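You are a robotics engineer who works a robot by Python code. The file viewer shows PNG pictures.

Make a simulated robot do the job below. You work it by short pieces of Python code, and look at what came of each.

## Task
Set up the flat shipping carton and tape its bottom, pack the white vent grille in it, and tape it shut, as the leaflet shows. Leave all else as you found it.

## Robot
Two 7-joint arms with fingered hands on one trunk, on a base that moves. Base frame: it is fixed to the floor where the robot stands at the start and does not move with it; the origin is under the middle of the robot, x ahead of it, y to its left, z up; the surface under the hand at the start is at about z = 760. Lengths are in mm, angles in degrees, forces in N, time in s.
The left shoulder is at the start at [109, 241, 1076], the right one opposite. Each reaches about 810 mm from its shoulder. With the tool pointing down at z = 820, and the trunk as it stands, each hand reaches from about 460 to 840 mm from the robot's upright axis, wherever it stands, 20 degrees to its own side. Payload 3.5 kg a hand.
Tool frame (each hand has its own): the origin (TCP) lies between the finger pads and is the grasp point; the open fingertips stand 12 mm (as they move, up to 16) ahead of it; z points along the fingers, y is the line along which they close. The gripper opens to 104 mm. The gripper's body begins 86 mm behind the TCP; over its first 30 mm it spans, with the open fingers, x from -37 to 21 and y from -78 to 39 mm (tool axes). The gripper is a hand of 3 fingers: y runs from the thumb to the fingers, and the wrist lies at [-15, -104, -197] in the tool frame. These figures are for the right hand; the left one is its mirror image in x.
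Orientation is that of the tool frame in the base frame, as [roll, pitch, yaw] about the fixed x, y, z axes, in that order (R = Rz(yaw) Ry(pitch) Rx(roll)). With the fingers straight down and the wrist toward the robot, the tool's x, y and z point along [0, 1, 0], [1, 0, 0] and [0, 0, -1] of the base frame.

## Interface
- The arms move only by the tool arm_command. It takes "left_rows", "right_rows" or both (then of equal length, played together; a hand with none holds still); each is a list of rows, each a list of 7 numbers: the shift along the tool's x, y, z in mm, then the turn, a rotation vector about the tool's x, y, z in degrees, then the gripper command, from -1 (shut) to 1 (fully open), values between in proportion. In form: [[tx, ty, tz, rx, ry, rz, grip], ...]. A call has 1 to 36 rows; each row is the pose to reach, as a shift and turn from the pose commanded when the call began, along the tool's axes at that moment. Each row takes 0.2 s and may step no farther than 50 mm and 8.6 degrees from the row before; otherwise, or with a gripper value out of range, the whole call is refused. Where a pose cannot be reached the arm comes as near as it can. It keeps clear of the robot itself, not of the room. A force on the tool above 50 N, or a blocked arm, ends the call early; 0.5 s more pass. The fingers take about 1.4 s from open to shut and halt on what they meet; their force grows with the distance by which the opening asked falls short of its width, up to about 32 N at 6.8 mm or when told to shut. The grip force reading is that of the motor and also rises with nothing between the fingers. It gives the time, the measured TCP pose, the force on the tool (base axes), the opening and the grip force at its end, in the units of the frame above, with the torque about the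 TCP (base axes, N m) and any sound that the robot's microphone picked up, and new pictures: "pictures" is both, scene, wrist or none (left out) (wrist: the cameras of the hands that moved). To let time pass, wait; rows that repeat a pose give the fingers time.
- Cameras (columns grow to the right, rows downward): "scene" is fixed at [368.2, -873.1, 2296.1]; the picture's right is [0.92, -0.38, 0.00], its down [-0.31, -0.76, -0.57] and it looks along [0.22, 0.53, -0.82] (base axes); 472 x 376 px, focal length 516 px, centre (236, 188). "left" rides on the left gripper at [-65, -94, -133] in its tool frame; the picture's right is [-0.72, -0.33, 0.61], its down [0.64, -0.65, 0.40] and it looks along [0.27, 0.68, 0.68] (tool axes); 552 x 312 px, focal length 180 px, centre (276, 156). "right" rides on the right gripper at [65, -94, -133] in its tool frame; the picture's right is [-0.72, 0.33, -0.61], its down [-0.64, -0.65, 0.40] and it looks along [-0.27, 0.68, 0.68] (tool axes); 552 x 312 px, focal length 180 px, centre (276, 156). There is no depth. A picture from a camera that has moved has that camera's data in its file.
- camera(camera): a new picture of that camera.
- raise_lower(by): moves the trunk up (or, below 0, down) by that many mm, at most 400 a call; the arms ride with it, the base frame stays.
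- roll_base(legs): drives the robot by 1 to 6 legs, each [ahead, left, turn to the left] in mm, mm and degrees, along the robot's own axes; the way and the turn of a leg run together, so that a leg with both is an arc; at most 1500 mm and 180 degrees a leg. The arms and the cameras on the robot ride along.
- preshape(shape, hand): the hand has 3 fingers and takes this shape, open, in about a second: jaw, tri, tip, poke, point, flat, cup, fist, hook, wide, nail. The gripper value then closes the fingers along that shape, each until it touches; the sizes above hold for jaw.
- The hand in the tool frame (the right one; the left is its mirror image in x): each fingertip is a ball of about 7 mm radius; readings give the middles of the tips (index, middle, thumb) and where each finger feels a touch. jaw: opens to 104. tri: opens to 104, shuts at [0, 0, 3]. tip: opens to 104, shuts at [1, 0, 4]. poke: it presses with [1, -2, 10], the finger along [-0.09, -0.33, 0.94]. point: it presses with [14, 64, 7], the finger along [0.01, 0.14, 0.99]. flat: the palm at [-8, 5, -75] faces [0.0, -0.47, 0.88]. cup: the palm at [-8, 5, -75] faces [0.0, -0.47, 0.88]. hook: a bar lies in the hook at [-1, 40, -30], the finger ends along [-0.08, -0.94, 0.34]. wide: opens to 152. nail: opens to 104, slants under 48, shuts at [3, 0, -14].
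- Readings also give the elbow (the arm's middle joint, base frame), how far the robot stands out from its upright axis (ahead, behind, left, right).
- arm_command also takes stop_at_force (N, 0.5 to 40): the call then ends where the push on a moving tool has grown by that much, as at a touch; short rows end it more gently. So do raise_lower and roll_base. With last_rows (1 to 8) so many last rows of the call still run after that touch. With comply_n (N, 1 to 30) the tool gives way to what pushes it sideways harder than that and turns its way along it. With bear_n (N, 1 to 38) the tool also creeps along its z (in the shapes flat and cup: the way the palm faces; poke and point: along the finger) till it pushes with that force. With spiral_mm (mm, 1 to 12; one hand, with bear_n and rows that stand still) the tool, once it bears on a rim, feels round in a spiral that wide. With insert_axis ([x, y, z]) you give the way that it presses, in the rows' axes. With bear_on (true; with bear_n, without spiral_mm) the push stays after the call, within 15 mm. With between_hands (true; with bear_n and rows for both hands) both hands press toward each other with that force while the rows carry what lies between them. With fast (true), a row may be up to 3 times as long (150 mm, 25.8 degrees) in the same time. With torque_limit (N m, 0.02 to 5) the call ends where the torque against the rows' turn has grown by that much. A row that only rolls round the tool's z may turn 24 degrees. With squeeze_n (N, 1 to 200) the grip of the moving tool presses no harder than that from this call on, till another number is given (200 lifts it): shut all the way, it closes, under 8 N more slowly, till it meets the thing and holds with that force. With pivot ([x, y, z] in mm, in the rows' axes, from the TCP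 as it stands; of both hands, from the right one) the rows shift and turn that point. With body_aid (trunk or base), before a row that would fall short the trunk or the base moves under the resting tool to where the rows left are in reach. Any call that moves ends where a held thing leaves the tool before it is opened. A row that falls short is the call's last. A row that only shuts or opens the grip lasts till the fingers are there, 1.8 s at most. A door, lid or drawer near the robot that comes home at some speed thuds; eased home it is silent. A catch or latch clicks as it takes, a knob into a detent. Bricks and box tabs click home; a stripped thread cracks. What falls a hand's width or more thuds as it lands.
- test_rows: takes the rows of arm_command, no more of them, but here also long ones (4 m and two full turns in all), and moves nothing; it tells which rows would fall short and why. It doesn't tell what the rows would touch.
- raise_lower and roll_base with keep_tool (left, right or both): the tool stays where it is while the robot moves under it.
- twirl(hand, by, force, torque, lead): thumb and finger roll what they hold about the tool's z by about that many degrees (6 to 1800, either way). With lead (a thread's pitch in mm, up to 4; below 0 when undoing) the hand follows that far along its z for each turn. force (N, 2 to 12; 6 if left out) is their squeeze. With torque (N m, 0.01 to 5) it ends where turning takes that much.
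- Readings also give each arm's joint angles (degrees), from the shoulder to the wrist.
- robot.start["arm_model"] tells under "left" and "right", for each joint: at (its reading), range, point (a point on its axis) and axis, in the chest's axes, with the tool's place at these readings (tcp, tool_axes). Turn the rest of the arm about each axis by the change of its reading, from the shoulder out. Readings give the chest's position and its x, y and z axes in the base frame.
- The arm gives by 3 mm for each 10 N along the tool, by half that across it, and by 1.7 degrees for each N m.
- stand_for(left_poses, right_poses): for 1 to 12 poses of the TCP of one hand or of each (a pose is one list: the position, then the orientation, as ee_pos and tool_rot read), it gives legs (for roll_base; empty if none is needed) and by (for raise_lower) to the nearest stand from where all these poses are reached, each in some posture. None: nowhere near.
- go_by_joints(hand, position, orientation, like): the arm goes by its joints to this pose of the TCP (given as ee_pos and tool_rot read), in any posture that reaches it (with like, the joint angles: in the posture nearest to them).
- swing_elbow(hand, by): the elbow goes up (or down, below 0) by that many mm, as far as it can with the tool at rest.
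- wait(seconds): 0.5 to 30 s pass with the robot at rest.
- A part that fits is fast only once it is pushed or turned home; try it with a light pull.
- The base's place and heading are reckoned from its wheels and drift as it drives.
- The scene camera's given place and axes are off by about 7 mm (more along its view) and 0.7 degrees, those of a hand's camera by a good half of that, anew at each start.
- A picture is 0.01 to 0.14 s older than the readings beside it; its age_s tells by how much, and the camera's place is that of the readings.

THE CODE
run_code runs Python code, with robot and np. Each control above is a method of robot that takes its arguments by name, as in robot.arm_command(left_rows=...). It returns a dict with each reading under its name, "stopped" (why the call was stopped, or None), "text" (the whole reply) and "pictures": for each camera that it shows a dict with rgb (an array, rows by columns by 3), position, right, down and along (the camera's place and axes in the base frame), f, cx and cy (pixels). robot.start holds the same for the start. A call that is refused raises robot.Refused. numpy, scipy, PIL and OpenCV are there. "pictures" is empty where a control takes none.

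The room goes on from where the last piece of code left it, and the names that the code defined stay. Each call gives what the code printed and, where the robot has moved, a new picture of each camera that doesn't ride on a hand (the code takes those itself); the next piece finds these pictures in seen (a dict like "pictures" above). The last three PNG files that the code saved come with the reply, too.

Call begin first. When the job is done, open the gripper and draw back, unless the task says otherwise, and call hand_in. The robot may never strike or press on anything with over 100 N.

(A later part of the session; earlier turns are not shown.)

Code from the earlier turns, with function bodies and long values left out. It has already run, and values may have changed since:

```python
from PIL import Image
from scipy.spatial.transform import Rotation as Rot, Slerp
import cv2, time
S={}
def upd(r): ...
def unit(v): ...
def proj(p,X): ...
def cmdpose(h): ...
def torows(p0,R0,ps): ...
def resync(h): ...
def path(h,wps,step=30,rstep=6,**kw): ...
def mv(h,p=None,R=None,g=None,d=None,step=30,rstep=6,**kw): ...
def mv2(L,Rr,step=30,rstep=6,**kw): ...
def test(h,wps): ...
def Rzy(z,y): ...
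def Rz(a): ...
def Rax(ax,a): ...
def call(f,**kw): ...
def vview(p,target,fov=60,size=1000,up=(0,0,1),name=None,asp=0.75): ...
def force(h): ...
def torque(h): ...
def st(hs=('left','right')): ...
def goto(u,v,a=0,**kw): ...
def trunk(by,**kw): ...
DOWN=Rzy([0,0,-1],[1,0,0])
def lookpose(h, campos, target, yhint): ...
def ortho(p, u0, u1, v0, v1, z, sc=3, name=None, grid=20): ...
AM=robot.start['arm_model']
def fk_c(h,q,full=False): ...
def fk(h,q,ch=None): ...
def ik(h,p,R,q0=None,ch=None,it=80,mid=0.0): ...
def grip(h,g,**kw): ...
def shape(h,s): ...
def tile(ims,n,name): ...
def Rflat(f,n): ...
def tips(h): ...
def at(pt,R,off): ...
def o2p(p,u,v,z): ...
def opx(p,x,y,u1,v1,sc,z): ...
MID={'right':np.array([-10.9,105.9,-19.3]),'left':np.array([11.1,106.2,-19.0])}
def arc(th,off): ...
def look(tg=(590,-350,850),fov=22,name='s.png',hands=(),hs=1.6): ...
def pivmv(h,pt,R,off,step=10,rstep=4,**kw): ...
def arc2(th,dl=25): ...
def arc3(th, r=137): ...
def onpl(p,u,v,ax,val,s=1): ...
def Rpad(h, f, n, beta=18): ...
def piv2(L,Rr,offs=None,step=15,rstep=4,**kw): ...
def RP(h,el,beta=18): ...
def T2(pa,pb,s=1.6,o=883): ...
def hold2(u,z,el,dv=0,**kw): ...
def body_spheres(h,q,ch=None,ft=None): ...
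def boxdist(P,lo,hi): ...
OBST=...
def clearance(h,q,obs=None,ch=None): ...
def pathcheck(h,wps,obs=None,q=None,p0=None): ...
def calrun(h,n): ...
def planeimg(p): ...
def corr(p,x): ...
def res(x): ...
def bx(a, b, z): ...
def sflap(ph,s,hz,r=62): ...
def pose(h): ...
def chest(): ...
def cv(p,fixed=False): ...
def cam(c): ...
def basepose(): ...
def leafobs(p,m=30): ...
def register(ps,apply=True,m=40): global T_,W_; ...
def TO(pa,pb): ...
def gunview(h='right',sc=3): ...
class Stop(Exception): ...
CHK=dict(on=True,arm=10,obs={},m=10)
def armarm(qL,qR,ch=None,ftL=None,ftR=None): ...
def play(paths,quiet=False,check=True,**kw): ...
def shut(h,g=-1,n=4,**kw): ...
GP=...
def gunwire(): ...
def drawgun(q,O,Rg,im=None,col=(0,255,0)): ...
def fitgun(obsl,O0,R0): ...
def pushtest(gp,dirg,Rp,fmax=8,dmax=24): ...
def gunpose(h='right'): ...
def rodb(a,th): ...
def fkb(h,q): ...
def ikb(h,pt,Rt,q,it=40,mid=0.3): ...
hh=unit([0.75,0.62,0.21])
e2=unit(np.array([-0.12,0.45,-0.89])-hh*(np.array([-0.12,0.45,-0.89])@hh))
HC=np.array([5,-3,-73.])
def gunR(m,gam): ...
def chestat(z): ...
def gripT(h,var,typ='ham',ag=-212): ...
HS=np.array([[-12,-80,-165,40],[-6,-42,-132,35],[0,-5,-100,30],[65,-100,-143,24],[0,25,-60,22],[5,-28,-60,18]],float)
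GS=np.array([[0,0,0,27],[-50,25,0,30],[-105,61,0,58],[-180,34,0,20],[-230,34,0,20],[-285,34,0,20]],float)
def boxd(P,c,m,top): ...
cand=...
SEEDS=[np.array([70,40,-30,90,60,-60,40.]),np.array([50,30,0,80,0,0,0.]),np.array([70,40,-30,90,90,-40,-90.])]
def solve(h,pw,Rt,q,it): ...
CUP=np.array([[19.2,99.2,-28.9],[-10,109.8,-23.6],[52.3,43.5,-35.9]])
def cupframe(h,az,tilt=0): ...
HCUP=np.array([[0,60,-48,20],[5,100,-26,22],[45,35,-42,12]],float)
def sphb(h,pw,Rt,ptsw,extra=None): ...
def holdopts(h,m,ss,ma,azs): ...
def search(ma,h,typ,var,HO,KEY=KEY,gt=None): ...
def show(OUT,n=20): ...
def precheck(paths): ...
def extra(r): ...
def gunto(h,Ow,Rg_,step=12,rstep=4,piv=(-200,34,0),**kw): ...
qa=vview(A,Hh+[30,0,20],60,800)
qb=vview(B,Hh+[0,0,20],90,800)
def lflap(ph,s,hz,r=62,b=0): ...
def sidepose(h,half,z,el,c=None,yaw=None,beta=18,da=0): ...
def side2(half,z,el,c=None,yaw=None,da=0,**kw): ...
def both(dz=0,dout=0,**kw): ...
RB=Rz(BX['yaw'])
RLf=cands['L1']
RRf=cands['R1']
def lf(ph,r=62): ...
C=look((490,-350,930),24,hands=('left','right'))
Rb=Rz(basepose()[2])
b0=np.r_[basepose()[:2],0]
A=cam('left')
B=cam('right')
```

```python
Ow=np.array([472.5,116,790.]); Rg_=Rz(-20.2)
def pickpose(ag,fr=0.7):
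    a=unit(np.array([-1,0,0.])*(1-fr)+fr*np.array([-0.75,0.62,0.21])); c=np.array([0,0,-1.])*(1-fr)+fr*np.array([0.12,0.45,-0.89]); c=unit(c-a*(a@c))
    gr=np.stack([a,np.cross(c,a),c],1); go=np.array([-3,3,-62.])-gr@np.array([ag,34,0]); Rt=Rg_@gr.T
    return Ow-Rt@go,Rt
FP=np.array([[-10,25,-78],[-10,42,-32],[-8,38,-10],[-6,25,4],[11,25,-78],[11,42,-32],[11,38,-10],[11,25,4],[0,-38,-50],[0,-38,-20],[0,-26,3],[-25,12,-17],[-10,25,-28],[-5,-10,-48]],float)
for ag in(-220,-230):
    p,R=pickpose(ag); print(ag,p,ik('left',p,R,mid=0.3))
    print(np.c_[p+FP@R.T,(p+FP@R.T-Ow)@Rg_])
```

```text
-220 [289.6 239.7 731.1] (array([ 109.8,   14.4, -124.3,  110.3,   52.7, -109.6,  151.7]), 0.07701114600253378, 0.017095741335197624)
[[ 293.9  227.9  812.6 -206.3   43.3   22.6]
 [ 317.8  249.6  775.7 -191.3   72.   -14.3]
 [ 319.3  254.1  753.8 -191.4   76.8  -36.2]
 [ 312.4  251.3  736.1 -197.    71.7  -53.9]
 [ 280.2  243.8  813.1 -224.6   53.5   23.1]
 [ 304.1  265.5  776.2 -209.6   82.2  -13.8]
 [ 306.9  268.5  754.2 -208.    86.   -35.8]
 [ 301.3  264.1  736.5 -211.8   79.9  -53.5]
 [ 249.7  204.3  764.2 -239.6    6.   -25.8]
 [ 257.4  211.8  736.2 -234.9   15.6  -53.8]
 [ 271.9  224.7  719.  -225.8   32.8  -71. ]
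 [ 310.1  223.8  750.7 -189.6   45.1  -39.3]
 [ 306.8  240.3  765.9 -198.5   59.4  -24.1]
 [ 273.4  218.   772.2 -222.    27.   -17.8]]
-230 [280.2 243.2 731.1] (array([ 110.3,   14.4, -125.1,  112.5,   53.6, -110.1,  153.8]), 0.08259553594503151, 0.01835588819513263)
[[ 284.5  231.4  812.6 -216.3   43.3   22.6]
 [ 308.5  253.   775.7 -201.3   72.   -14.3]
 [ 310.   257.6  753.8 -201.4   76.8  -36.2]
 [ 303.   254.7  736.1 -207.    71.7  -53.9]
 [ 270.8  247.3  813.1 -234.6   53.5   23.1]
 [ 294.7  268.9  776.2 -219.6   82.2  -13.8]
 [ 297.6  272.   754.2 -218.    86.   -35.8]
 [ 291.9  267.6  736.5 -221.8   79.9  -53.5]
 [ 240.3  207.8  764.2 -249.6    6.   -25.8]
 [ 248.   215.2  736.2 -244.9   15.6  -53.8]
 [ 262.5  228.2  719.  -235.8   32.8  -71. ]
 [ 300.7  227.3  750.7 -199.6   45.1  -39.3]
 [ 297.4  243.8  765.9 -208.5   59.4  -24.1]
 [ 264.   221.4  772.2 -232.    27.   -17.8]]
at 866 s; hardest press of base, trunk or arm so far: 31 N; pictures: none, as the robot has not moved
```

```python
def chestfor(u,v,a,z):
    c,C=chestat(z); return np.array([u,v,0])+Rz(a)@c,Rz(a)@C
def margin(h,q): rg=np.array(AM[h]['range']); return float(np.minimum(q-rg[:,0],rg[:,1]-q).min())
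p,R=pickpose(-228)
for u,v,a,z in[(-267,153,-10,1040),(-267,153,-10,1120),(-330,153,-10,1100),(-300,50,-10,1100),(-300,50,10,1100),(-300,50,20,1100),(-250,-50,25,1100),(-300,150,10,1100)]:
    ch=chestfor(u,v,a,z); q,e,_=ik('left',p+[0,0,100],R,ch=ch,mid=0.3); q2,e2_,_=ik('left',p,R,q,ch=ch,mid=0.3); print(u,v,a,z,q.round(),round(e),q2.round(),round(e2_),round(min(margin('left',q),margin('left',q2))))
```

```text
-267 153 -10 1040 [ 131.   14. -126.  120.   70. -105.  152.] 0 [ 110.   15. -125.  112.   53. -110.  153.] 0 5
-267 153 -10 1120 [ 107.   15. -123.  108.   53. -108.  147.] 0 [  83.   17. -113.   95.   30. -110.  139.] 0 5
-330 153 -10 1100 [ 107.   18. -118.   98.   48. -105.  134.] 0 [  86.   18. -109.   87.   29. -104.  129.] 0 10
-300 50 -10 1100 [ 103.   40. -114.  118.   36. -109.  131.] 0 [  79.   39. -103.  106.   17. -106.  126.] 0 6
-300 50 10 1100 [  75.   12.  -78.   94.    4. -109.   93.] 0 [ 62.  10. -77.  83.  -8. -98.  95.] 0 6
-300 50 20 1100 [  78.   -2.  -82.   81.    6. -102.   92.] 0 [ 67.  -4. -84.  68.  -4. -90.  95.] 0 13
-250 -50 25 1100 [  72.   12.  -76.   97.    2. -100.   84.] 0 [ 61.   9. -77.  85. -10. -88.  87.] 0 15
-300 150 10 1100 [  97.   -6. -106.   79.   37. -104.  118.] 0 [ 76.  -8. -99.  67.  14. -99. 112.] 0 11
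at 866 s; hardest press of base, trunk or arm so far: 31 N; pictures: none, as the robot has not moved
```

```python
trunk(60); goto(-330,153,-10)
CHK['obs'].pop('gun',None)
p,R=pickpose(-228)
print(pathcheck('left',[(p-R[:,2]*150,R)])[0])
mv('left',p-R[:,2]*150,R,g=-0.1,step=20,rstep=5)
mv('right',[300,20,930],Rz(45)@Rzy([0.4,0,-0.9],[1,0,1]))
A=cam('left');B=cam('right')
ims=[]
for c in(A,B):
    q=vview(c,Ow+Rg_@[-160,40,0],75,850); ims.append(drawgun(q,Ow,Rg_))
tile(ims,2,'a.png')
```

```text
chest [-188.6  151.1 1097.3] [-193.0, 561.0]
base [-332.2  157.3  -10. ]
0.0
  left p [247.1 206.9 869.6] z [0.26, 0.25, -0.93] y [0.71, 0.6, 0.36] F [ 0.3 -0.6 -1.3] T [-0.01, 0.03, -0.02] w 46.6 gf 0.0 j [ 108   15 -109  102   51 -115  134]
  right p [299.8  20.1 931. ] z [0.29, 0.28, -0.91] y [0.65, 0.65, 0.41] F [-1. -1.  1.] T [0.01, -0.0, -0.03] w 102.8 gf 0.0 j [ 74  23 -47  86  68 -55 -11]
at 874 s; hardest press of base, trunk or arm so far: 31 N; pictures: scene, a.png
```

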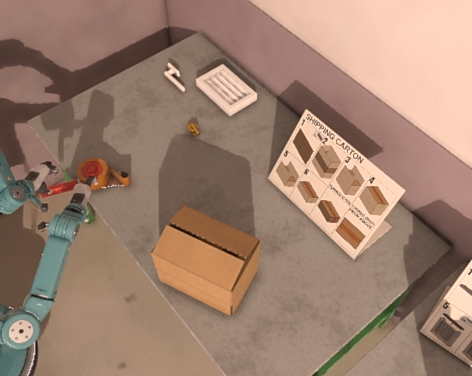

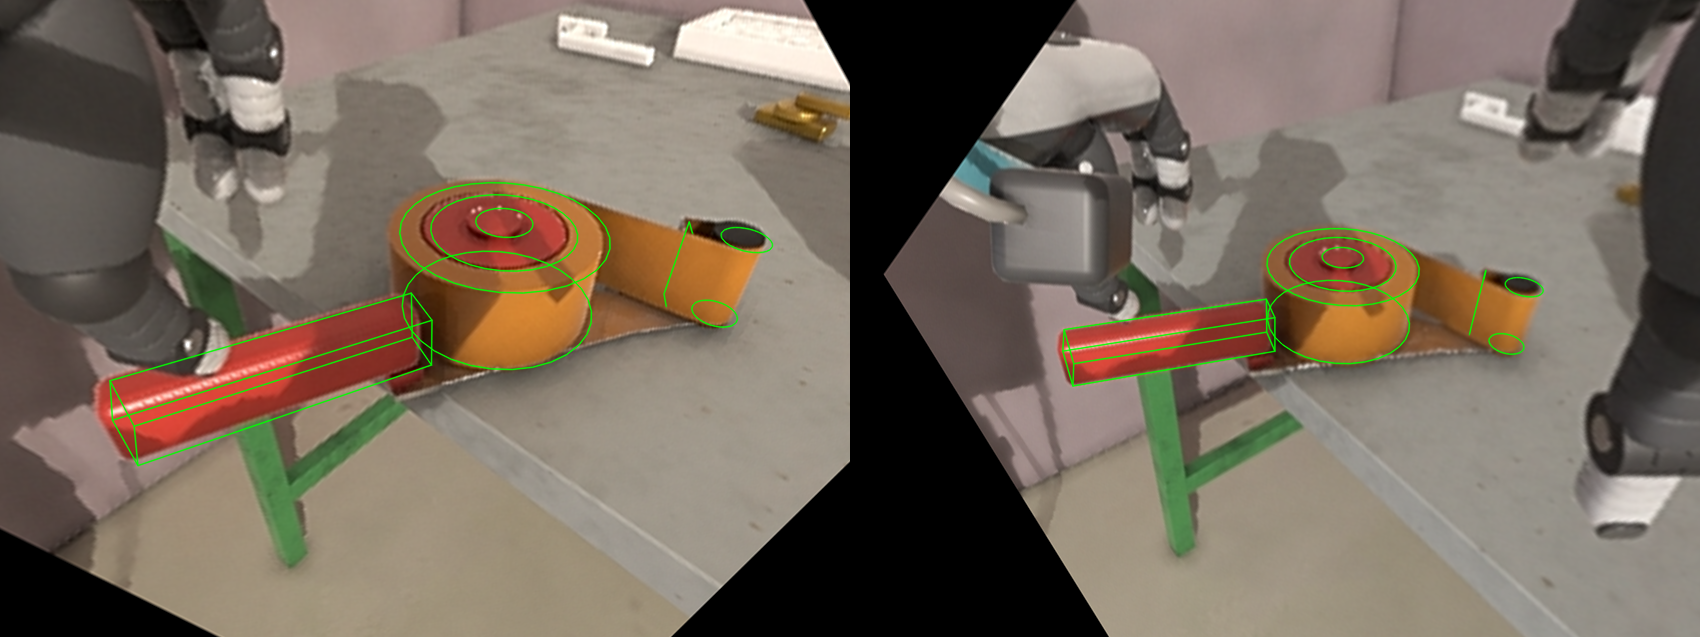

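```python
Ow=Ow+[-1,3,0]
mv('right',[330,-20,940],quiet=True)
p,R=pickpose(-228)
mv('left',p-R[:,2]*80,R,g=-0.1,step=10,quiet=True)
mv('left',p+R[:,2]*8,R,step=3,stop_at_force=2)
print((pose('left')[0]-p)@R)
A=cam('left');B=cam('right')
tile([drawgun(vview(c,Ow+Rg_@[-200,40,0],f,850),Ow,Rg_) for c,f in((A,90),(B,50))],2,'a.png')
```

```text
>> stopped in row 28 (left hand): the force on the tool changed by as much as was asked; the commanded pose now lies on the row's line, as far along as the tool got
  left p [282.  246.3 732.6] z [0.26, 0.25, -0.93] y [0.71, 0.6, 0.36] F [-0.  -0.5  1.1] T [-0.01, 0.0, 0.0] w 46.6 gf 0.0 j [  98   13 -126   87   44  -96  140]
[ 0.1  1.7 -1. ]
at 883 s; hardest press of base, trunk or arm so far: 31 N; pictures: scene, a.png
```

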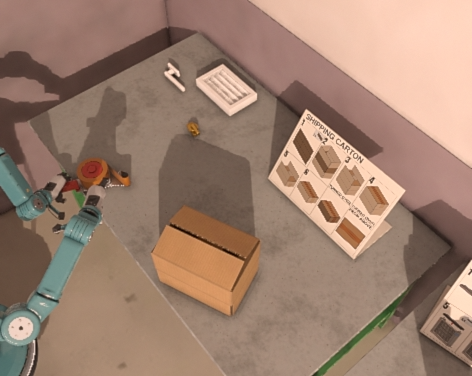

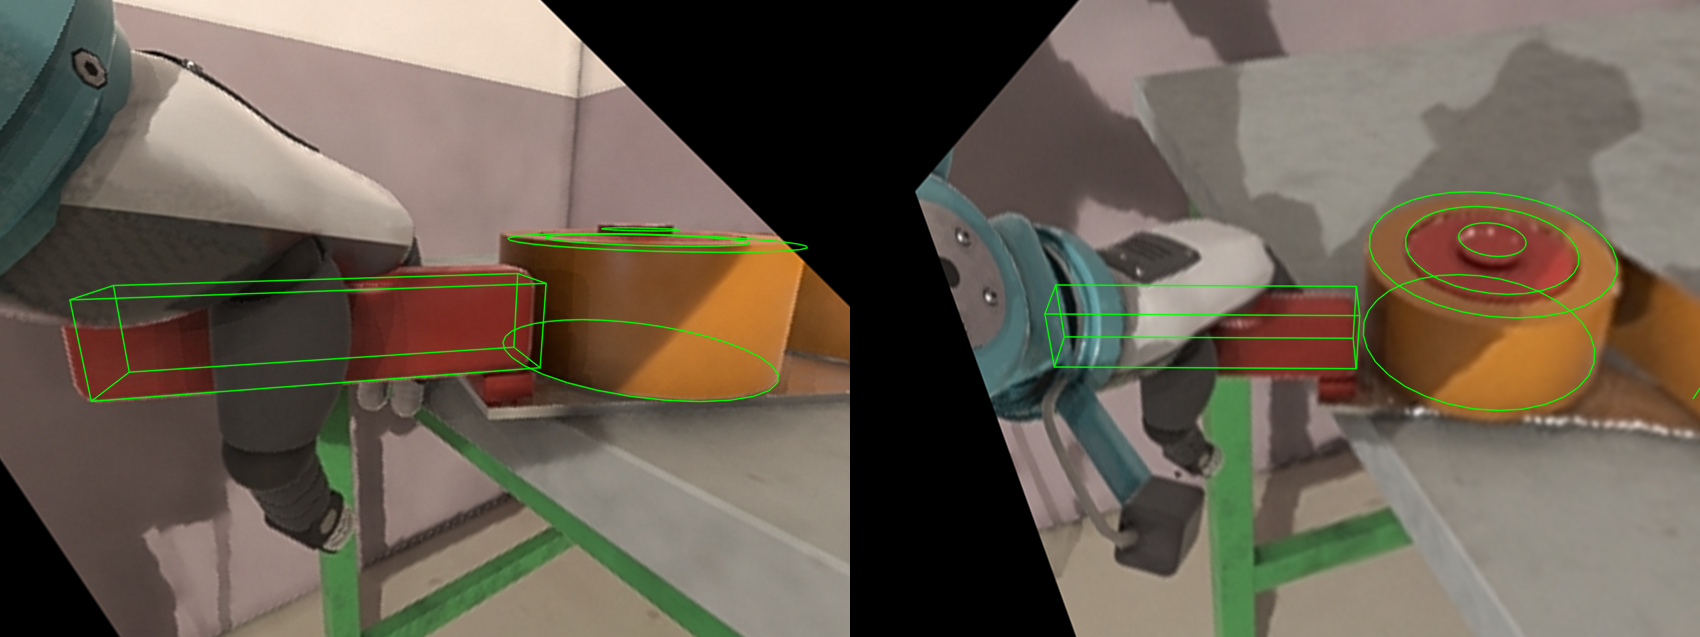

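```python
grip('left',-0.6); grip('left',-1); print(force('left'),S['left_fingertips'])
shape('left','fist'); call('wait',seconds=1.5); st('left'); print(S['left_fingertips'],S.get('left_touch'))
shut('left',-1,1); st('left')
mv('left',d=[0,0,25],step=3); call('wait',seconds=1); st('left'); print(S['left_fingertips'],S.get('left_touch'))
A=cam('left');B=cam('right')
qa,qb=[vview(c,Ow+Rg_@[-130,40,25],f,850) for c,f in((A,105),(B,70))]
tile([qa['rgb'],qb['rgb']],2,'a.png')
```

```text
[-0.5 -0.9  0.7] [[-5.2, 5.9, 2.1], [11.2, 5.8, 2.0], [0.4, -2.4, -0.9]]
   >> stopped: the force on the tool passed its limit at 54 N (the readings are from after the stop); the commanded pose is now the measured one
  left p [263.8 242.1 727.8] z [0.25, 0.25, -0.94] y [0.71, 0.61, 0.35] F [ 2.1  2.9 14.4] T [-0.01, -0.57, 0.03] w 0.0 gf 0.0 j [  97   12 -125   89   45  -99  142]
[[-4.6, -7.5, -46.0], [11.3, -6.7, -47.0], [-25.0, 12.8, -21.6]] [[-5.2, -8.3, -47.7], [7.2, -13.0, -49.1], [-9.5, -20.8, -60.8]]
   >> stopped in row 1 (left hand): the held thing left the tool; the commanded pose is now the measured one
Traceback (most recent call last):
  File "code104", line 4, in <module>
    shut('left',-1,1); st('left')
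    ~~~~^^^^^^^^^^^^^
  File "code71", line 5, in shut
    p,R=cmdpose(h); play({h:[(p,R,g)]*4},quiet=True,check=False,**kw)
                    ~~~~^^^^^^^^^^^^^^^^^^^^^^^^^^^^^^^^^^^^^^^^^^^^^
  File "code67", line 22, in play
    if r['stopped'] and ('left the tool' in r['text'] or 'stop_at_force' not in kw and 'torque_limit' not in kw): raise Stop(str(r['stopped']))
                                                                                                                  ^^^^^^^^^^^^^^^^^^^^^^^^^^^^^
Stop: stopped in row 1 (left hand): the held thing left the tool; the commanded pose is now the measured one
at 890 s; hardest force stop 54 N; hardest press of base, trunk or arm so far: 31 N; pictures: scene
```

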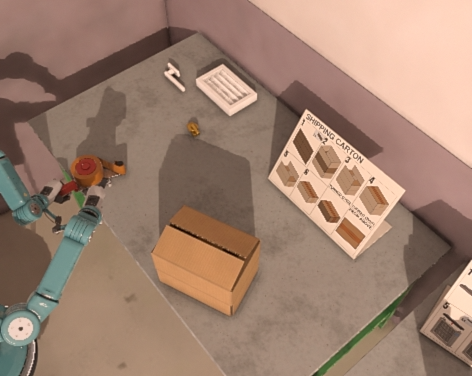

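```python
st('left'); print(S['left_fingertips'],S.get('left_touch'))
A=cam('left');B=cam('right')
qa,qb=[vview(c,Ow+Rg_@[-150,40,0],f,850) for c,f in((A,105),(B,70))]
tile([qa['rgb'],qb['rgb']],2,'a.png')
```

```text
left p [264.  241.5 729.5] z [0.25, 0.26, -0.93] y [0.71, 0.6, 0.36] F [ 1.3 -0.6  2.8] T [0.17, 0.03, -0.06] w 0.0 gf 0.0 j [  97   12 -125   90   44  -99  142]
[[-4.6, -8.8, -45.6], [10.6, -8.3, -48.8], [-28.0, 11.7, -17.6]] [[-4.1, -7.5, -49.2], [7.8, -12.3, -50.1], [-11.0, -21.0, -59.1]]
at 890 s; hardest press of base, trunk or arm so far: 31 N; pictures: a.png
```

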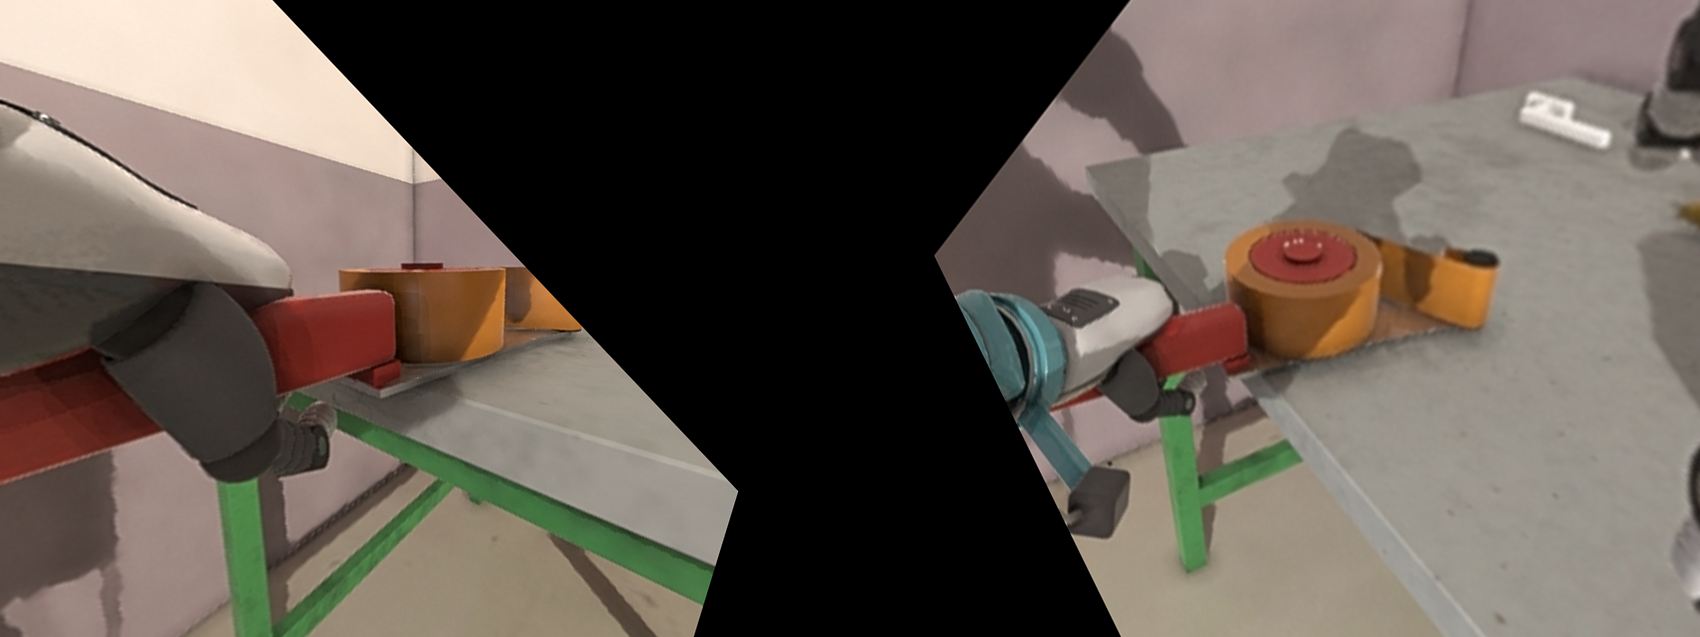

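```python
mv('left',d=[0,0,25],step=3); call('wait',seconds=1); st('left'); print(S['left_fingertips'],S.get('left_touch'))
mv('left',d=[0,0,75],step=8,quiet=True)
A=cam('left');B=cam('right')
qa,qb=[vview(c,Ow+Rg_@[-130,40,100],f,850) for c,f in((A,105),(B,80))]
tile([qa['rgb'],qb['rgb']],2,'a.png')
```

```text
left p [265.1 242.2 749.9] z [0.24, 0.25, -0.94] y [0.72, 0.6, 0.35] F [ 0.8  0.3 -4.1] T [0.05, 0.42, -0.03] w 0.0 gf 0.0 j [ 100   14 -123   92   46 -100  140]
  left p [265.1 242.2 749.7] z [0.24, 0.25, -0.94] y [0.72, 0.61, 0.34] F [ 0.1  0.2 -5. ] T [0.04, 0.4, -0.04] w 0.0 gf 0.1 j [ 100   14 -123   92   46 -100  140]
[[-4.6, -8.8, -45.6], [10.6, -8.3, -48.8], [-26.4, 14.0, -18.2]] [[-5.1, -7.5, -49.8], [6.6, -12.4, -51.0], [-11.4, -21.0, -59.9]]
at 895 s; hardest press of base, trunk or arm so far: 31 N; pictures: scene, a.png
```

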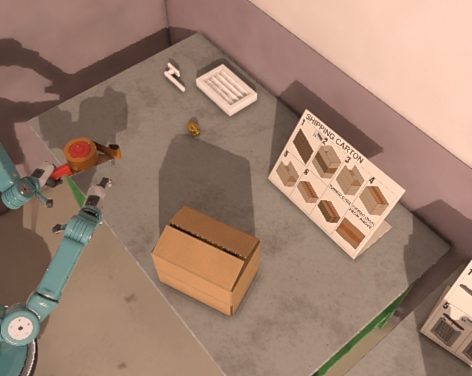

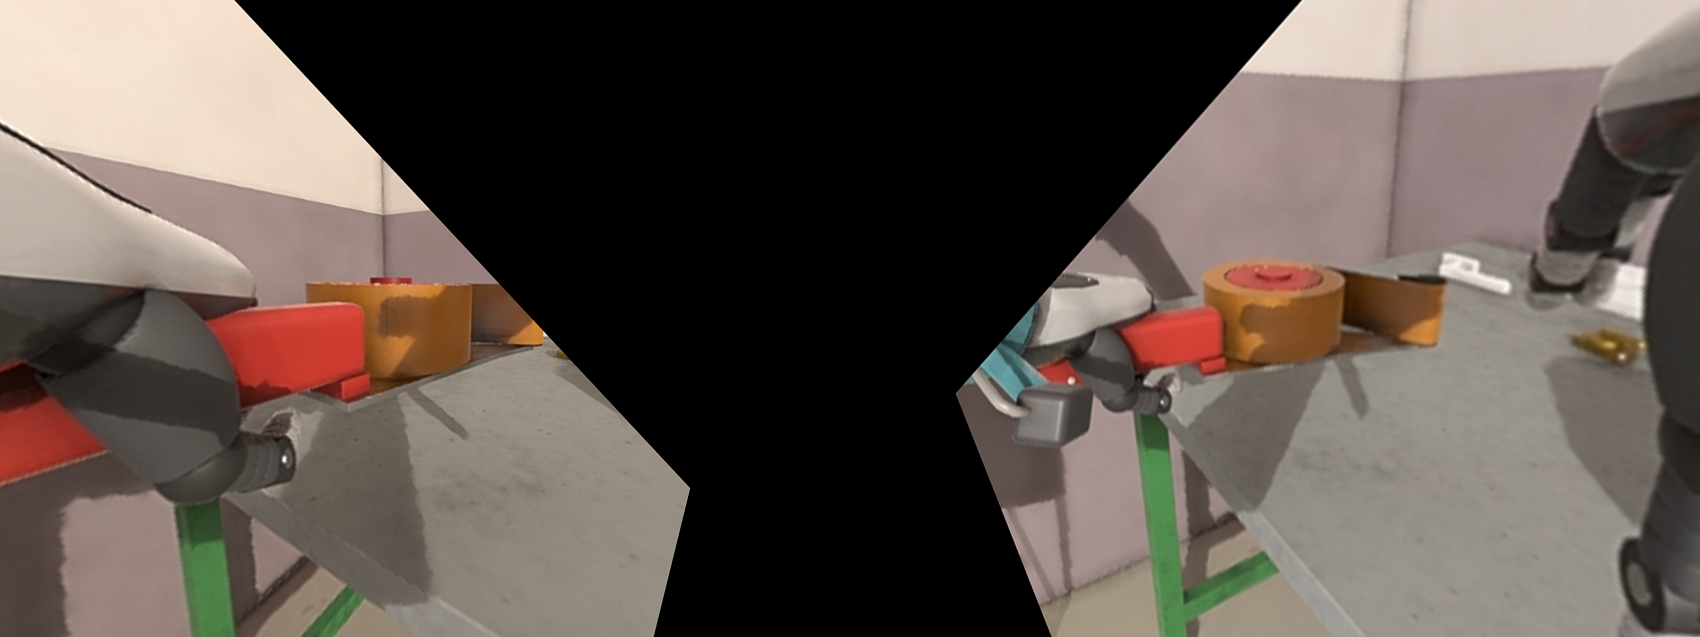

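```python
GO,GR=gripT('left','top','ham',-228)
mv('right',[300,-60,1060],Rz(40)@DOWN,quiet=True)
trunk(110)
goto(-190,153,-10); st()
# gun upright, seam direction as planned (120 deg from the heading)
m=Rz(-10+120)@np.array([1,0,0.]); Rw=gunR(m,20); Ot=np.array([400,190,900.])
Rt=Rw@GR.T; print(pathcheck('left',[(Ot-Rt@GO,Rt)]))
```

```text
chest [-290.   157.5 1207.2] [-301.0, 453.0]
base [-183.2  154.5   -9.9]
  left p [414.2 240.9 933.4] z [0.23, 0.26, -0.94] y [0.72, 0.6, 0.34] F [ 0.1  0.4 -4.1] T [0.02, 0.46, 0.03] w 0.0 gf 0.0 j [  78   20  -87   90   20 -115  109]
  right p [ 448.4  -60.9 1171. ] z [-0.0, -0.0, -1.0] y [0.77, 0.64, -0.0] F [ 0.5 -0.3 -0.8] T [-0.03, -0.0, 0.01] w 102.8 gf 0.1 j [ 98   4 -32  38  57 -90 -26]
(0.0, {'table': 195, 'box': 254, 'leaf': 571, 'gun': 132, 'lwall': 298, 'bwall': 730}, array([ 137.1,   43.5, -145. ,  115.9,  -20.5,  -25.7,   31.1]))
at 904 s; hardest press of base, trunk or arm so far: 31 N; pictures: scene
```

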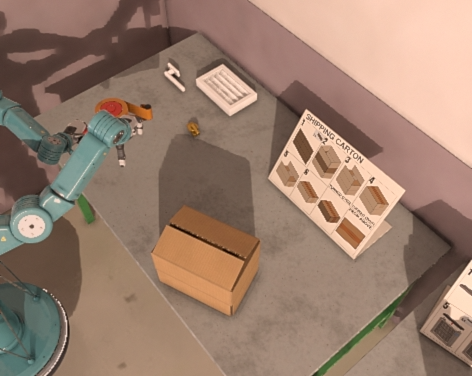

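```python
import inspect
print(CHK)
s=cam('scene'); pl=cam('left'); pr=cam('right')
O,Rg=gunpose('left'); print(O,np.round(Rg,3))
q=vview(s,O+Rg@np.array([-120,30,0]),14,1000); Image.fromarray(drawgun(q,O,Rg)).save('a.png')
up=lambda p,k=2: dict(p,rgb=cv2.resize(np.asarray(p['rgb']).astype(np.uint8),None,fx=k,fy=k,interpolation=cv2.INTER_CUBIC),f=p['f']*k,cx=p['cx']*k,cy=p['cy']*k)
tile([drawgun(up(pl),O,Rg),drawgun(up(pr),O,Rg)],1,'h.png')
Image.fromarray(up(s)['rgb']).save('s.png')
```

```text
{'on': True, 'arm': 10, 'obs': {'leaf': ([880, -610, 762], [1100, -170, 1040]), 'lwall': ([-2000, 890, 0], [2000, 1200, 2500]), 'bwall': ([1175, -2000, 0], [1500, 2000, 2500]), 'box': ([345, -515, 762], [625, -185, 990])}, 'm': 10}
[ 619.4  151.8 1002. ] [[ 1.   0.1  0. ]
 [-0.1  1.   0.1]
 [-0.  -0.1  1. ]]
at 904 s; hardest press of base, trunk or arm so far: 31 N; pictures: a.png, h.png, s.png
```

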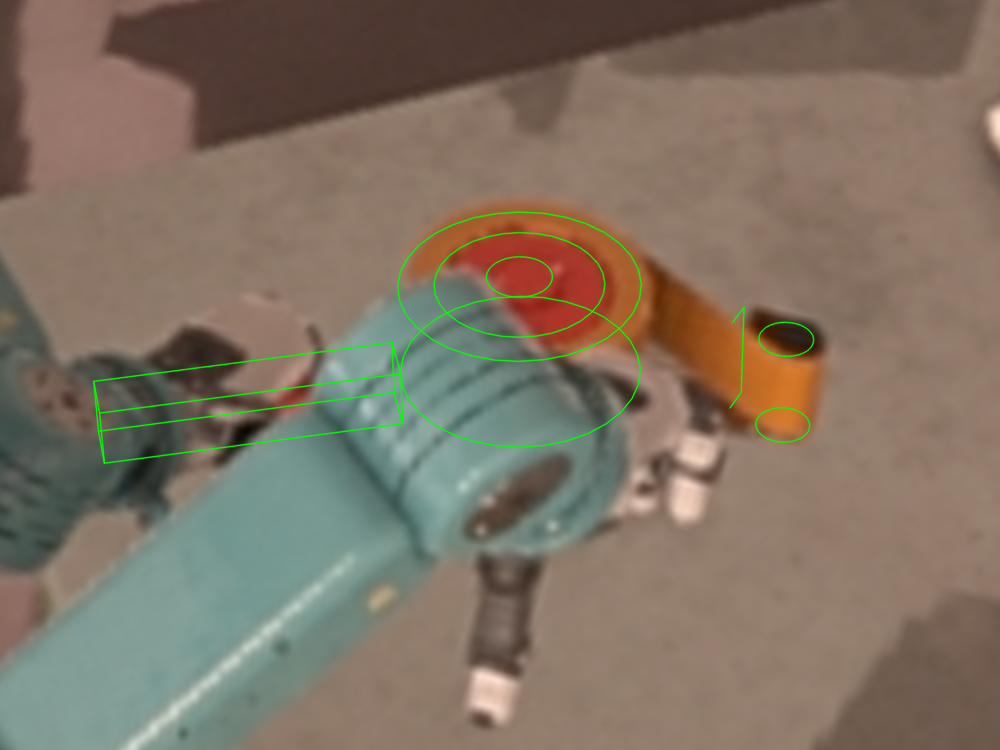

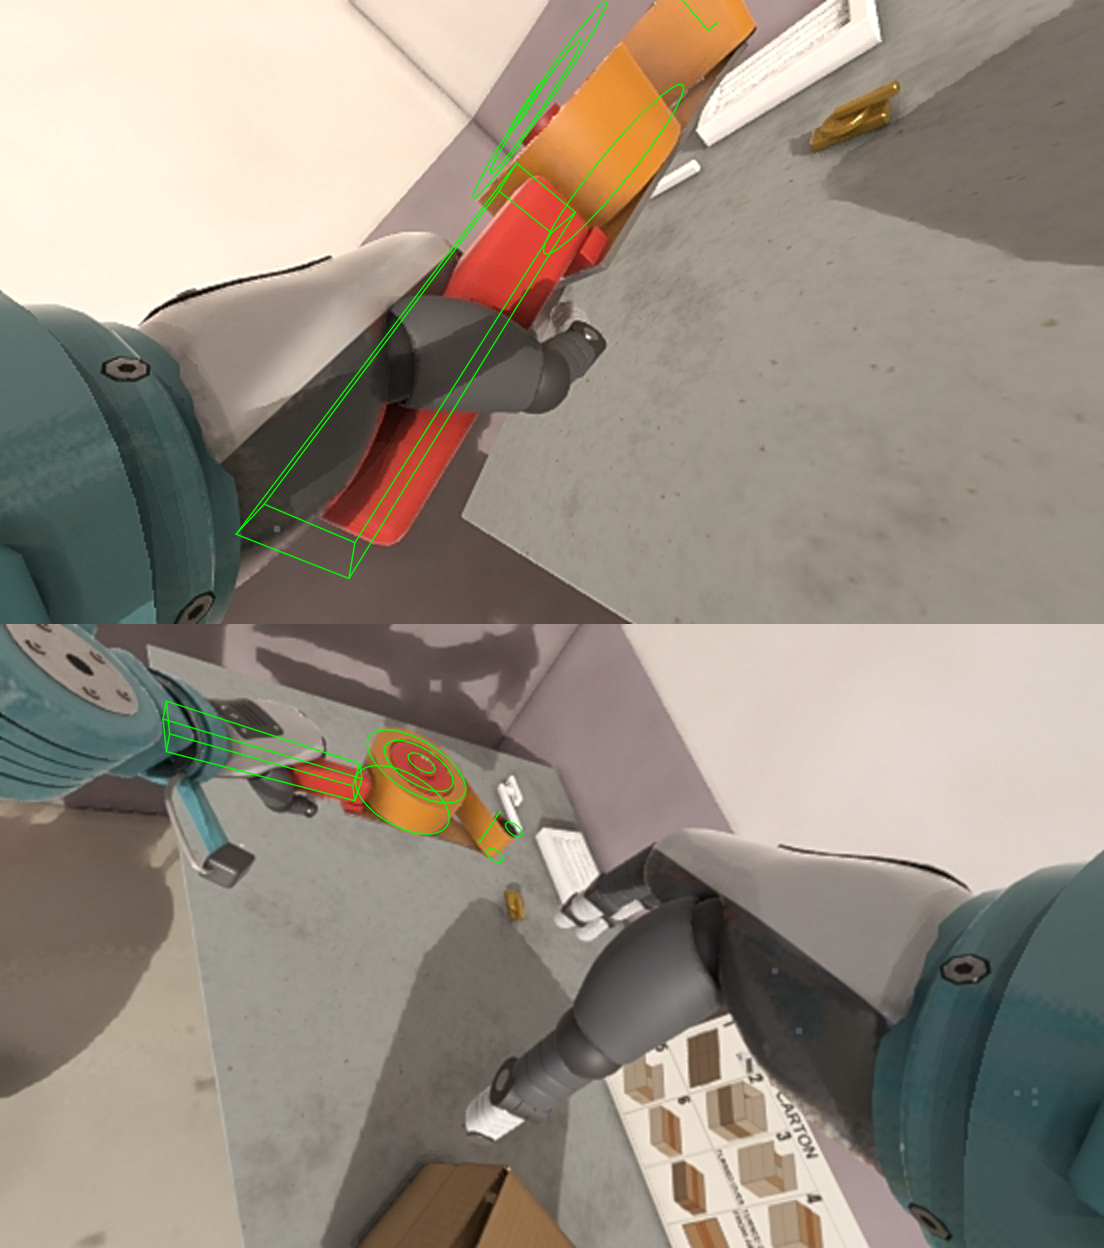

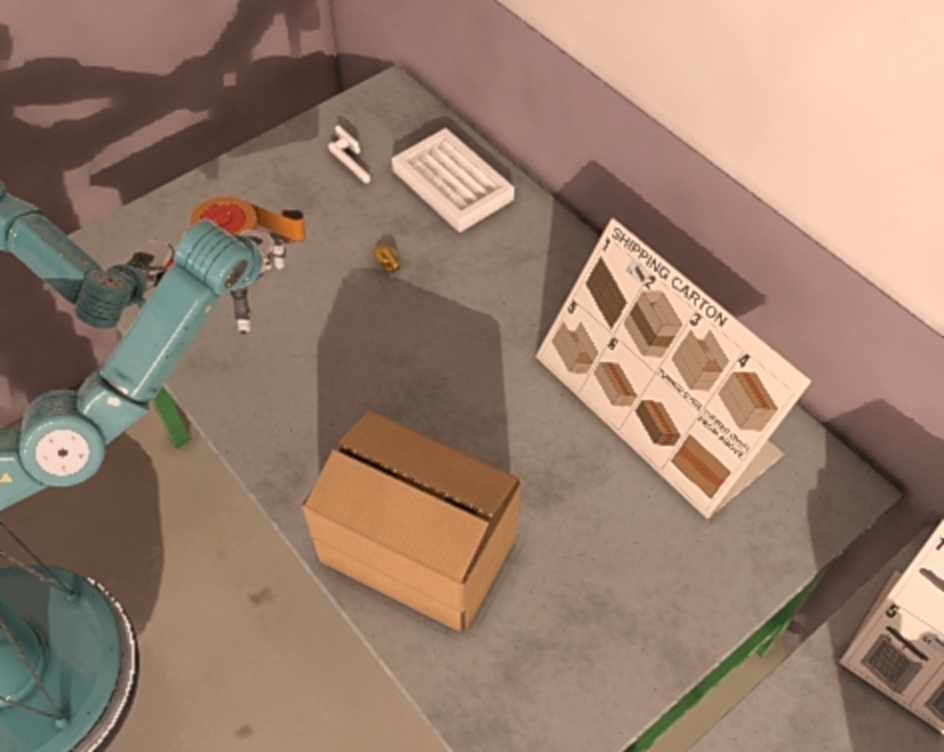

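```python
print(pr['position'],pr['along'],pose('right'))
print(SEEDS,HC,hh,e2,CUP,HS,HCUP,GS)
print(cand.shape, np.unique(cand[:,0]),np.unique(cand[:,1]),np.unique(cand[:,2]))
```

```text
[ 336.   -80.1 1302.9] [ 0.7  0.2 -0.7] (array([ 448.4,  -60.9, 1171. ]), array([[-0.6,  0.8, -0. ],
       [ 0.8,  0.6, -0. ],
       [-0. , -0. , -1. ]]))
[array([ 70.,  40., -30.,  90.,  60., -60.,  40.]), array([50., 30.,  0., 80.,  0.,  0.,  0.]), array([ 70.,  40., -30.,  90.,  90., -40., -90.])] [  5.  -3. -73.] [0.8 0.6 0.2] [-0.1  0.4 -0.9] [[ 19.2  99.2 -28.9]
 [-10.  109.8 -23.6]
 [ 52.3  43.5 -35.9]] [[ -12.  -80. -165.   40.]
 [  -6.  -42. -132.   35.]
 [   0.   -5. -100.   30.]
 [  65. -100. -143.   24.]
 [   0.   25.  -60.   22.]
 [   5.  -28.  -60.   18.]] [[  0.  60. -48.  20.]
 [  5. 100. -26.  22.]
 [ 45.  35. -42.  12.]] [[   0.    0.    0.   27.]
 [ -50.   25.    0.   30.]
 [-105.   61.    0.   58.]
 [-180.   34.    0.   20.]
 [-230.   34.    0.   20.]
 [-285.   34.    0.   20.]]
(105, 3) [420. 490. 560. 630. 700.] [-300. -200. -100.    0.  100.  200.  300.] [1080. 1200. 1320.]
at 904 s; hardest press of base, trunk or arm so far: 31 N; pictures: none, as the robot has not moved
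```

```python
O,Rg=gunpose('left')
GSw=O+GS[:,:3]@Rg.T
tg=O+Rg@np.array([-70,25,0])
res_=[]
qL=np.array(S['left_joint angles'],float)
for az in (-150,-120,-90,-60):
  for el in (0,20,40,60,80):
    for dist in (260,):
      cp=tg+dist*np.array([np.cos(np.radians(az))*np.cos(np.radians(el)),np.sin(np.radians(az))*np.cos(np.radians(el)),np.sin(np.radians(el))])
      best=None
      for yh in ([0,0,1],[1,0,0.3],[1,0,1],[1,-1,1],[1,1,1],[0,-1,1],[-1,0,1]):
        p,R=lookpose('right',cp,tg,yh); q,e1,e2_=ik('right',p,R,it=40)
        if e1>3 or e2_>2: continue
        P,r,t=body_spheres('right',q); dg=(np.linalg.norm(P[:,None]-GSw[None],axis=2)-r[:,None]-GS[None,:,3]).min()
        da=armarm(qL,q)[0]; db=(boxdist(P,*CHK['obs']['box'])-r).min()
        sc_=min(dg,da,db,margin('right',q)*4)
        if best is None or sc_>best[0]: best=(round(sc_),yh,round(dg),round(da),round(db),np.round(q))
      print(az,el,best)
```

```text
-150 0 (7, [0, -1, 1], 7, 17, 103, array([ 53., -17.,   2.,  32.,  99., -46., -60.]))
-150 20 (9, [1, 0, 0.3], 9, 14, 110, array([ 51., -10., -17.,  59.,  62., -43.,   3.]))
-150 40 (10, [1, -1, 1], 10, 14, 154, array([ 61., -10., -23.,  60.,  44., -57.,  45.]))
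-150 60 (12, [1, -1, 1], 12, 41, 225, array([ 85., -17., -27.,  28.,  46., -65.,  56.]))
-150 80 None
-120 0 None
-120 20 None
-120 40 None
-120 60 (13, [0, -1, 1], 13, 89, 225, array([ 92., -18., -24.,  11.,  56., -61.,  77.]))
-120 80 None
-90 0 None
-90 20 None
-90 40 None
-90 60 None
-90 80 None
-60 0 None
-60 20 None
-60 40 None
-60 60 None
-60 80 None
at 904 s; hardest press of base, trunk or arm so far: 31 N; pictures: none, as the robot has not moved
```

```python
cp=tg+330*np.array([np.cos(np.radians(-130))*np.cos(np.radians(25)),np.sin(np.radians(-130))*np.cos(np.radians(25)),np.sin(np.radians(25))])
for yh in ([1,0,0.3],[1,-1,1],[0,-1,1],[1,0,1]):
    p,R=lookpose('right',cp,tg,yh); q,e1,e2_=ik('right',p,R,it=40)
    P,r,t=body_spheres('right',q); dg=(np.linalg.norm(P[:,None]-GSw[None],axis=2)-r[:,None]-GS[None,:,3]).min()
    print(yh,p,e1,e2_,q,dg,armarm(qL,q),(boxdist(P,*CHK['obs']['box'])-r).min())
```

```text
[1, 0, 0.3] [ 439.3   79.8 1041.3] 0.0003751505363945414 5.5327913465748206e-05 [ 62.   -3.4  -8.1  48.1  75.7 -69.1   2. ] 75.19087069112936 (7.967010079064487, 'cam', 'thumb') 55.4580668606599
[1, -1, 1] [ 438.2   81.5 1042.6] 0.0005675578060214034 8.42383445516322e-05 [ 60.1  -3.7  -7.6  50.8  75.2 -68.3   6.6] 74.88931598746441 (4.780301597441337, 'cam', 'thumb') 53.33970173369852
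[0, -1, 1] [ 441.3   76.9 1039.4] 0.0003633965581997253 5.264522424967826e-05 [ 65.2  -3.2  -8.8  43.5  76.3 -70.4  -5.7] 75.62362646147685 (14.807122943964487, 'cam', 'thumb') 61.0460866761409
[1, 0, 1] [ 446.7   70.7 1036.7] 0.012938463716869188 0.0015793445505418863 [ 72.7  -3.3 -10.8  32.6  77.  -72.4 -22.2] 76.25896035543943 (33.10525226504818, 'cam', 'thumb') 80.01267582960827
at 904 s; hardest press of base, trunk or arm so far: 31 N; pictures: none, as the robot has not moved
```

```python
p,R=lookpose('right',cp+[0,-15,10],tg,[1,0,1])
mv('right',p,R)
s=cam('scene'); pl=cam('left'); pr2=cam('right')
O,Rg=gunpose('left')
Vs=vview(s,O+Rg@np.array([-130,30,0]),14,1000); Vr=vview(pr2,O+Rg@np.array([-110,30,0]),60,1000); Vl=vview(pl,O+Rg@np.array([-150,30,0]),100,1000)
Image.fromarray(Vs['rgb']).save('a.png');Image.fromarray(Vr['rgb']).save('b.png');Image.fromarray(Vl['rgb']).save('c.png')
for n,V in(('s',Vs),('r',Vr),('l',Vl)): print(n,{k:np.round(proj(V,O+Rg@np.array(x))).tolist() for k,x in GP.items()})
```

```text
right p [ 441.3   57.5 1045.4] z [-0.22, 0.78, -0.58] y [0.86, 0.44, 0.25] F [-0.1 -0.5  0.8] T [-0.01, -0.02, 0.01] w 102.8 gf 0.0 j [ 74  -2 -10  32  77 -76 -22]
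s {'knob': [543.0, 274.0], 'roller': [809.0, 340.0], 'rollerb': [804.0, 426.0], 'rear': [121.0, 414.0], 'plate': [370.0, 373.0], 'blade': [767.0, 307.0], 'hub': [543.0, 281.0]}
r {'knob': [479.0, 287.0], 'roller': [785.0, 297.0], 'rollerb': [778.0, 412.0], 'rear': [-52.0, 456.0], 'plate': [301.0, 433.0], 'blade': [719.0, 289.0], 'hub': [480.0, 297.0]}
l {'knob': [524.0, 310.0], 'roller': [741.0, 307.0], 'rollerb': [745.0, 394.0], 'rear': [-220.0, 456.0], 'plate': [377.0, 447.0], 'blade': [684.0, 312.0], 'hub': [525.0, 318.0]}
at 907 s; hardest press of base, trunk or arm so far: 31 N; pictures: scene, a.png, b.png, c.png
```

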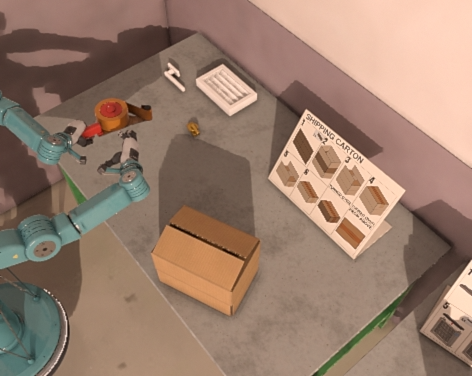

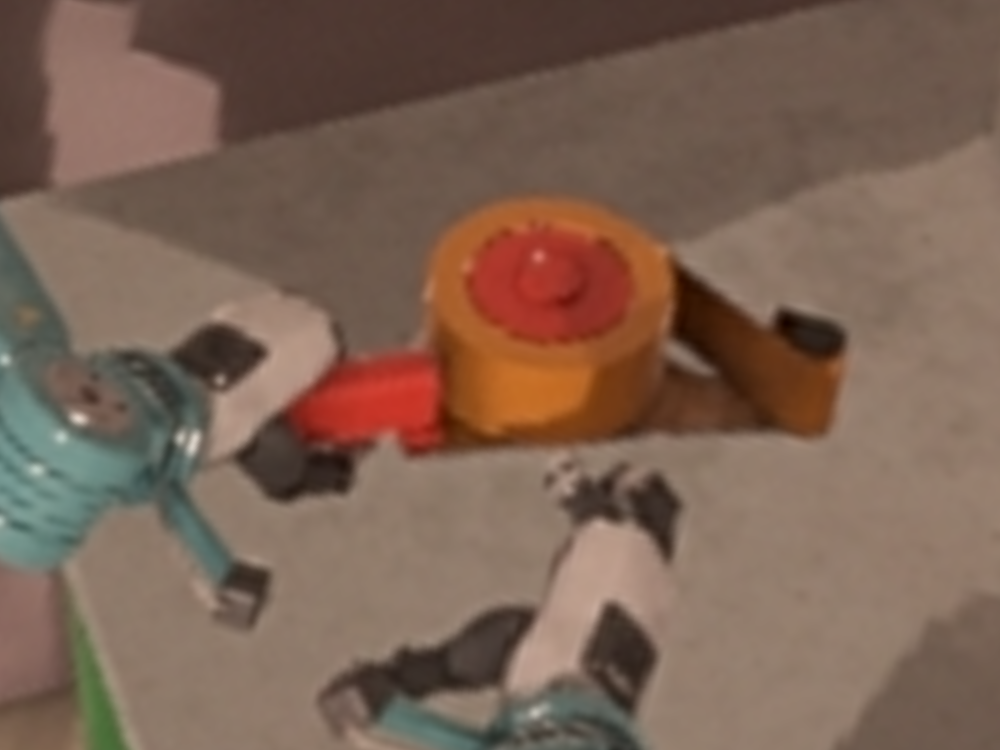

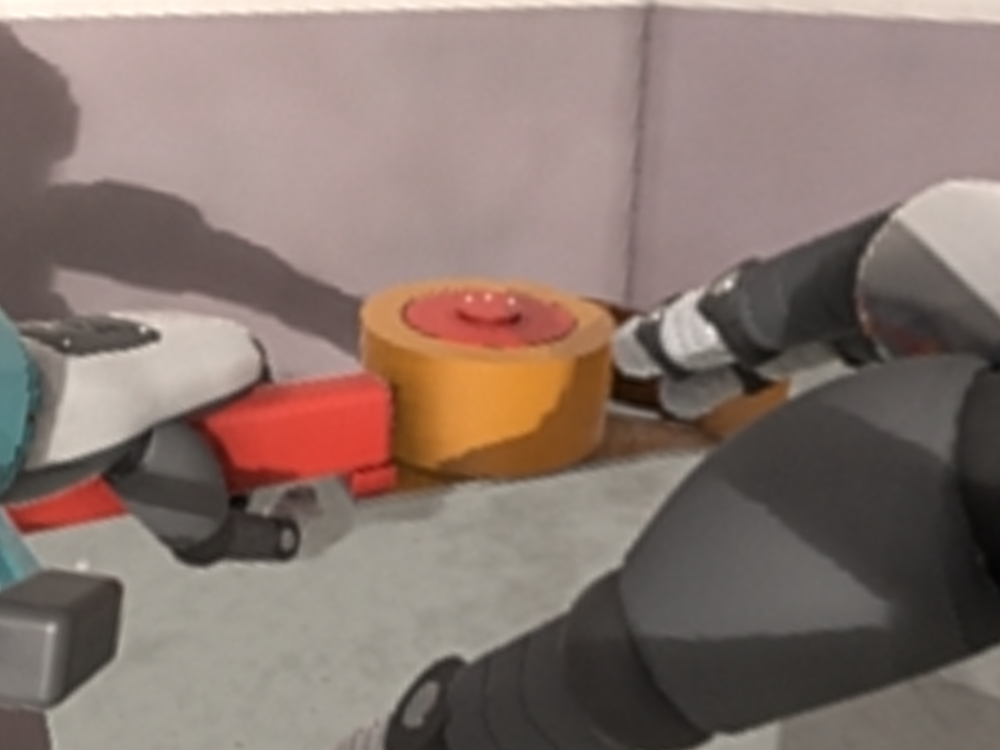

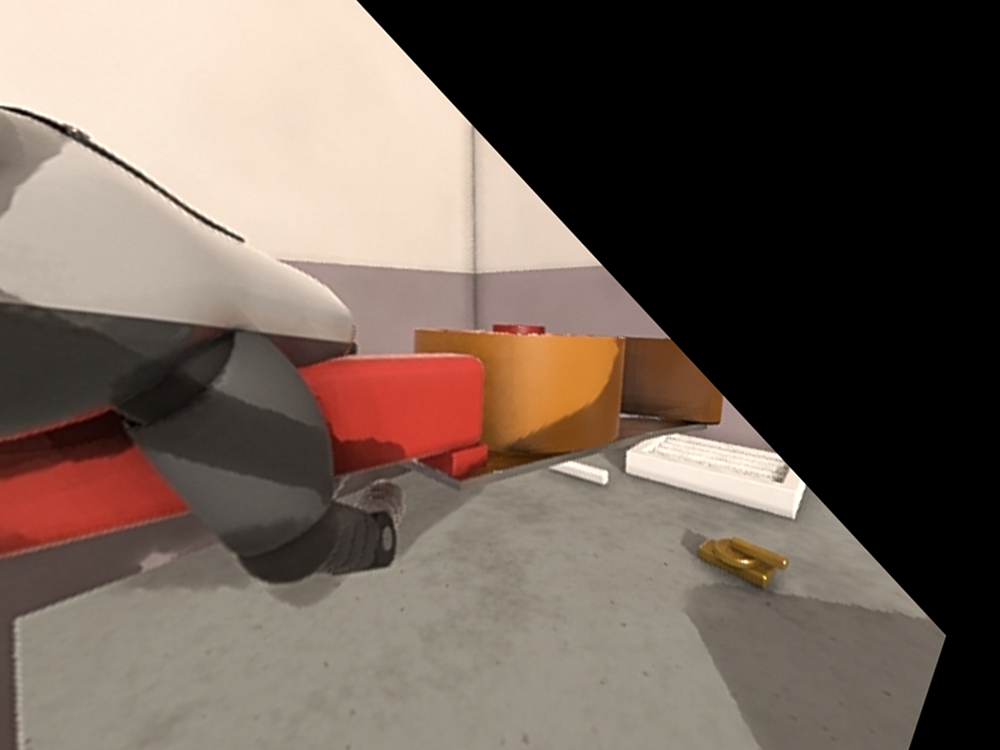

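```python
Vr1=vview(pr,O+Rg@np.array([-110,30,0]),40,1000)
obsl=[(Vs,'knob',(547,268)),(Vs,'roller',(808,330)),(Vs,'hub',(549,281)),(Vr,'knob',(488,302)),(Vr,'hub',(489,317)),(Vl,'knob',(518,326)),(Vl,'plate',(412,461))]
O1,R1=fitgun(obsl,O,Rg); print(O1-O,np.degrees(Rot.from_matrix(Rg.T@R1).as_rotvec()))
tile([drawgun(Vs,O1,R1),drawgun(Vr,O1,R1),drawgun(Vl,O1,R1),drawgun(Vr1,O1,R1)],2,'a.png')
Image.fromarray(Vr1['rgb']).save('b.png')
```

```text
fit res [ 0.3  0.5  1.4 -2.9  0.1  0.2 -1.3 -0.2 -1.3 -2.2  2.   1.7 -0.3 -0.1]
[20.4 27.3 -7.2] [-14.7   3.8  14.3]
at 907 s; hardest press of base, trunk or arm so far: 31 N; pictures: a.png, b.png
```

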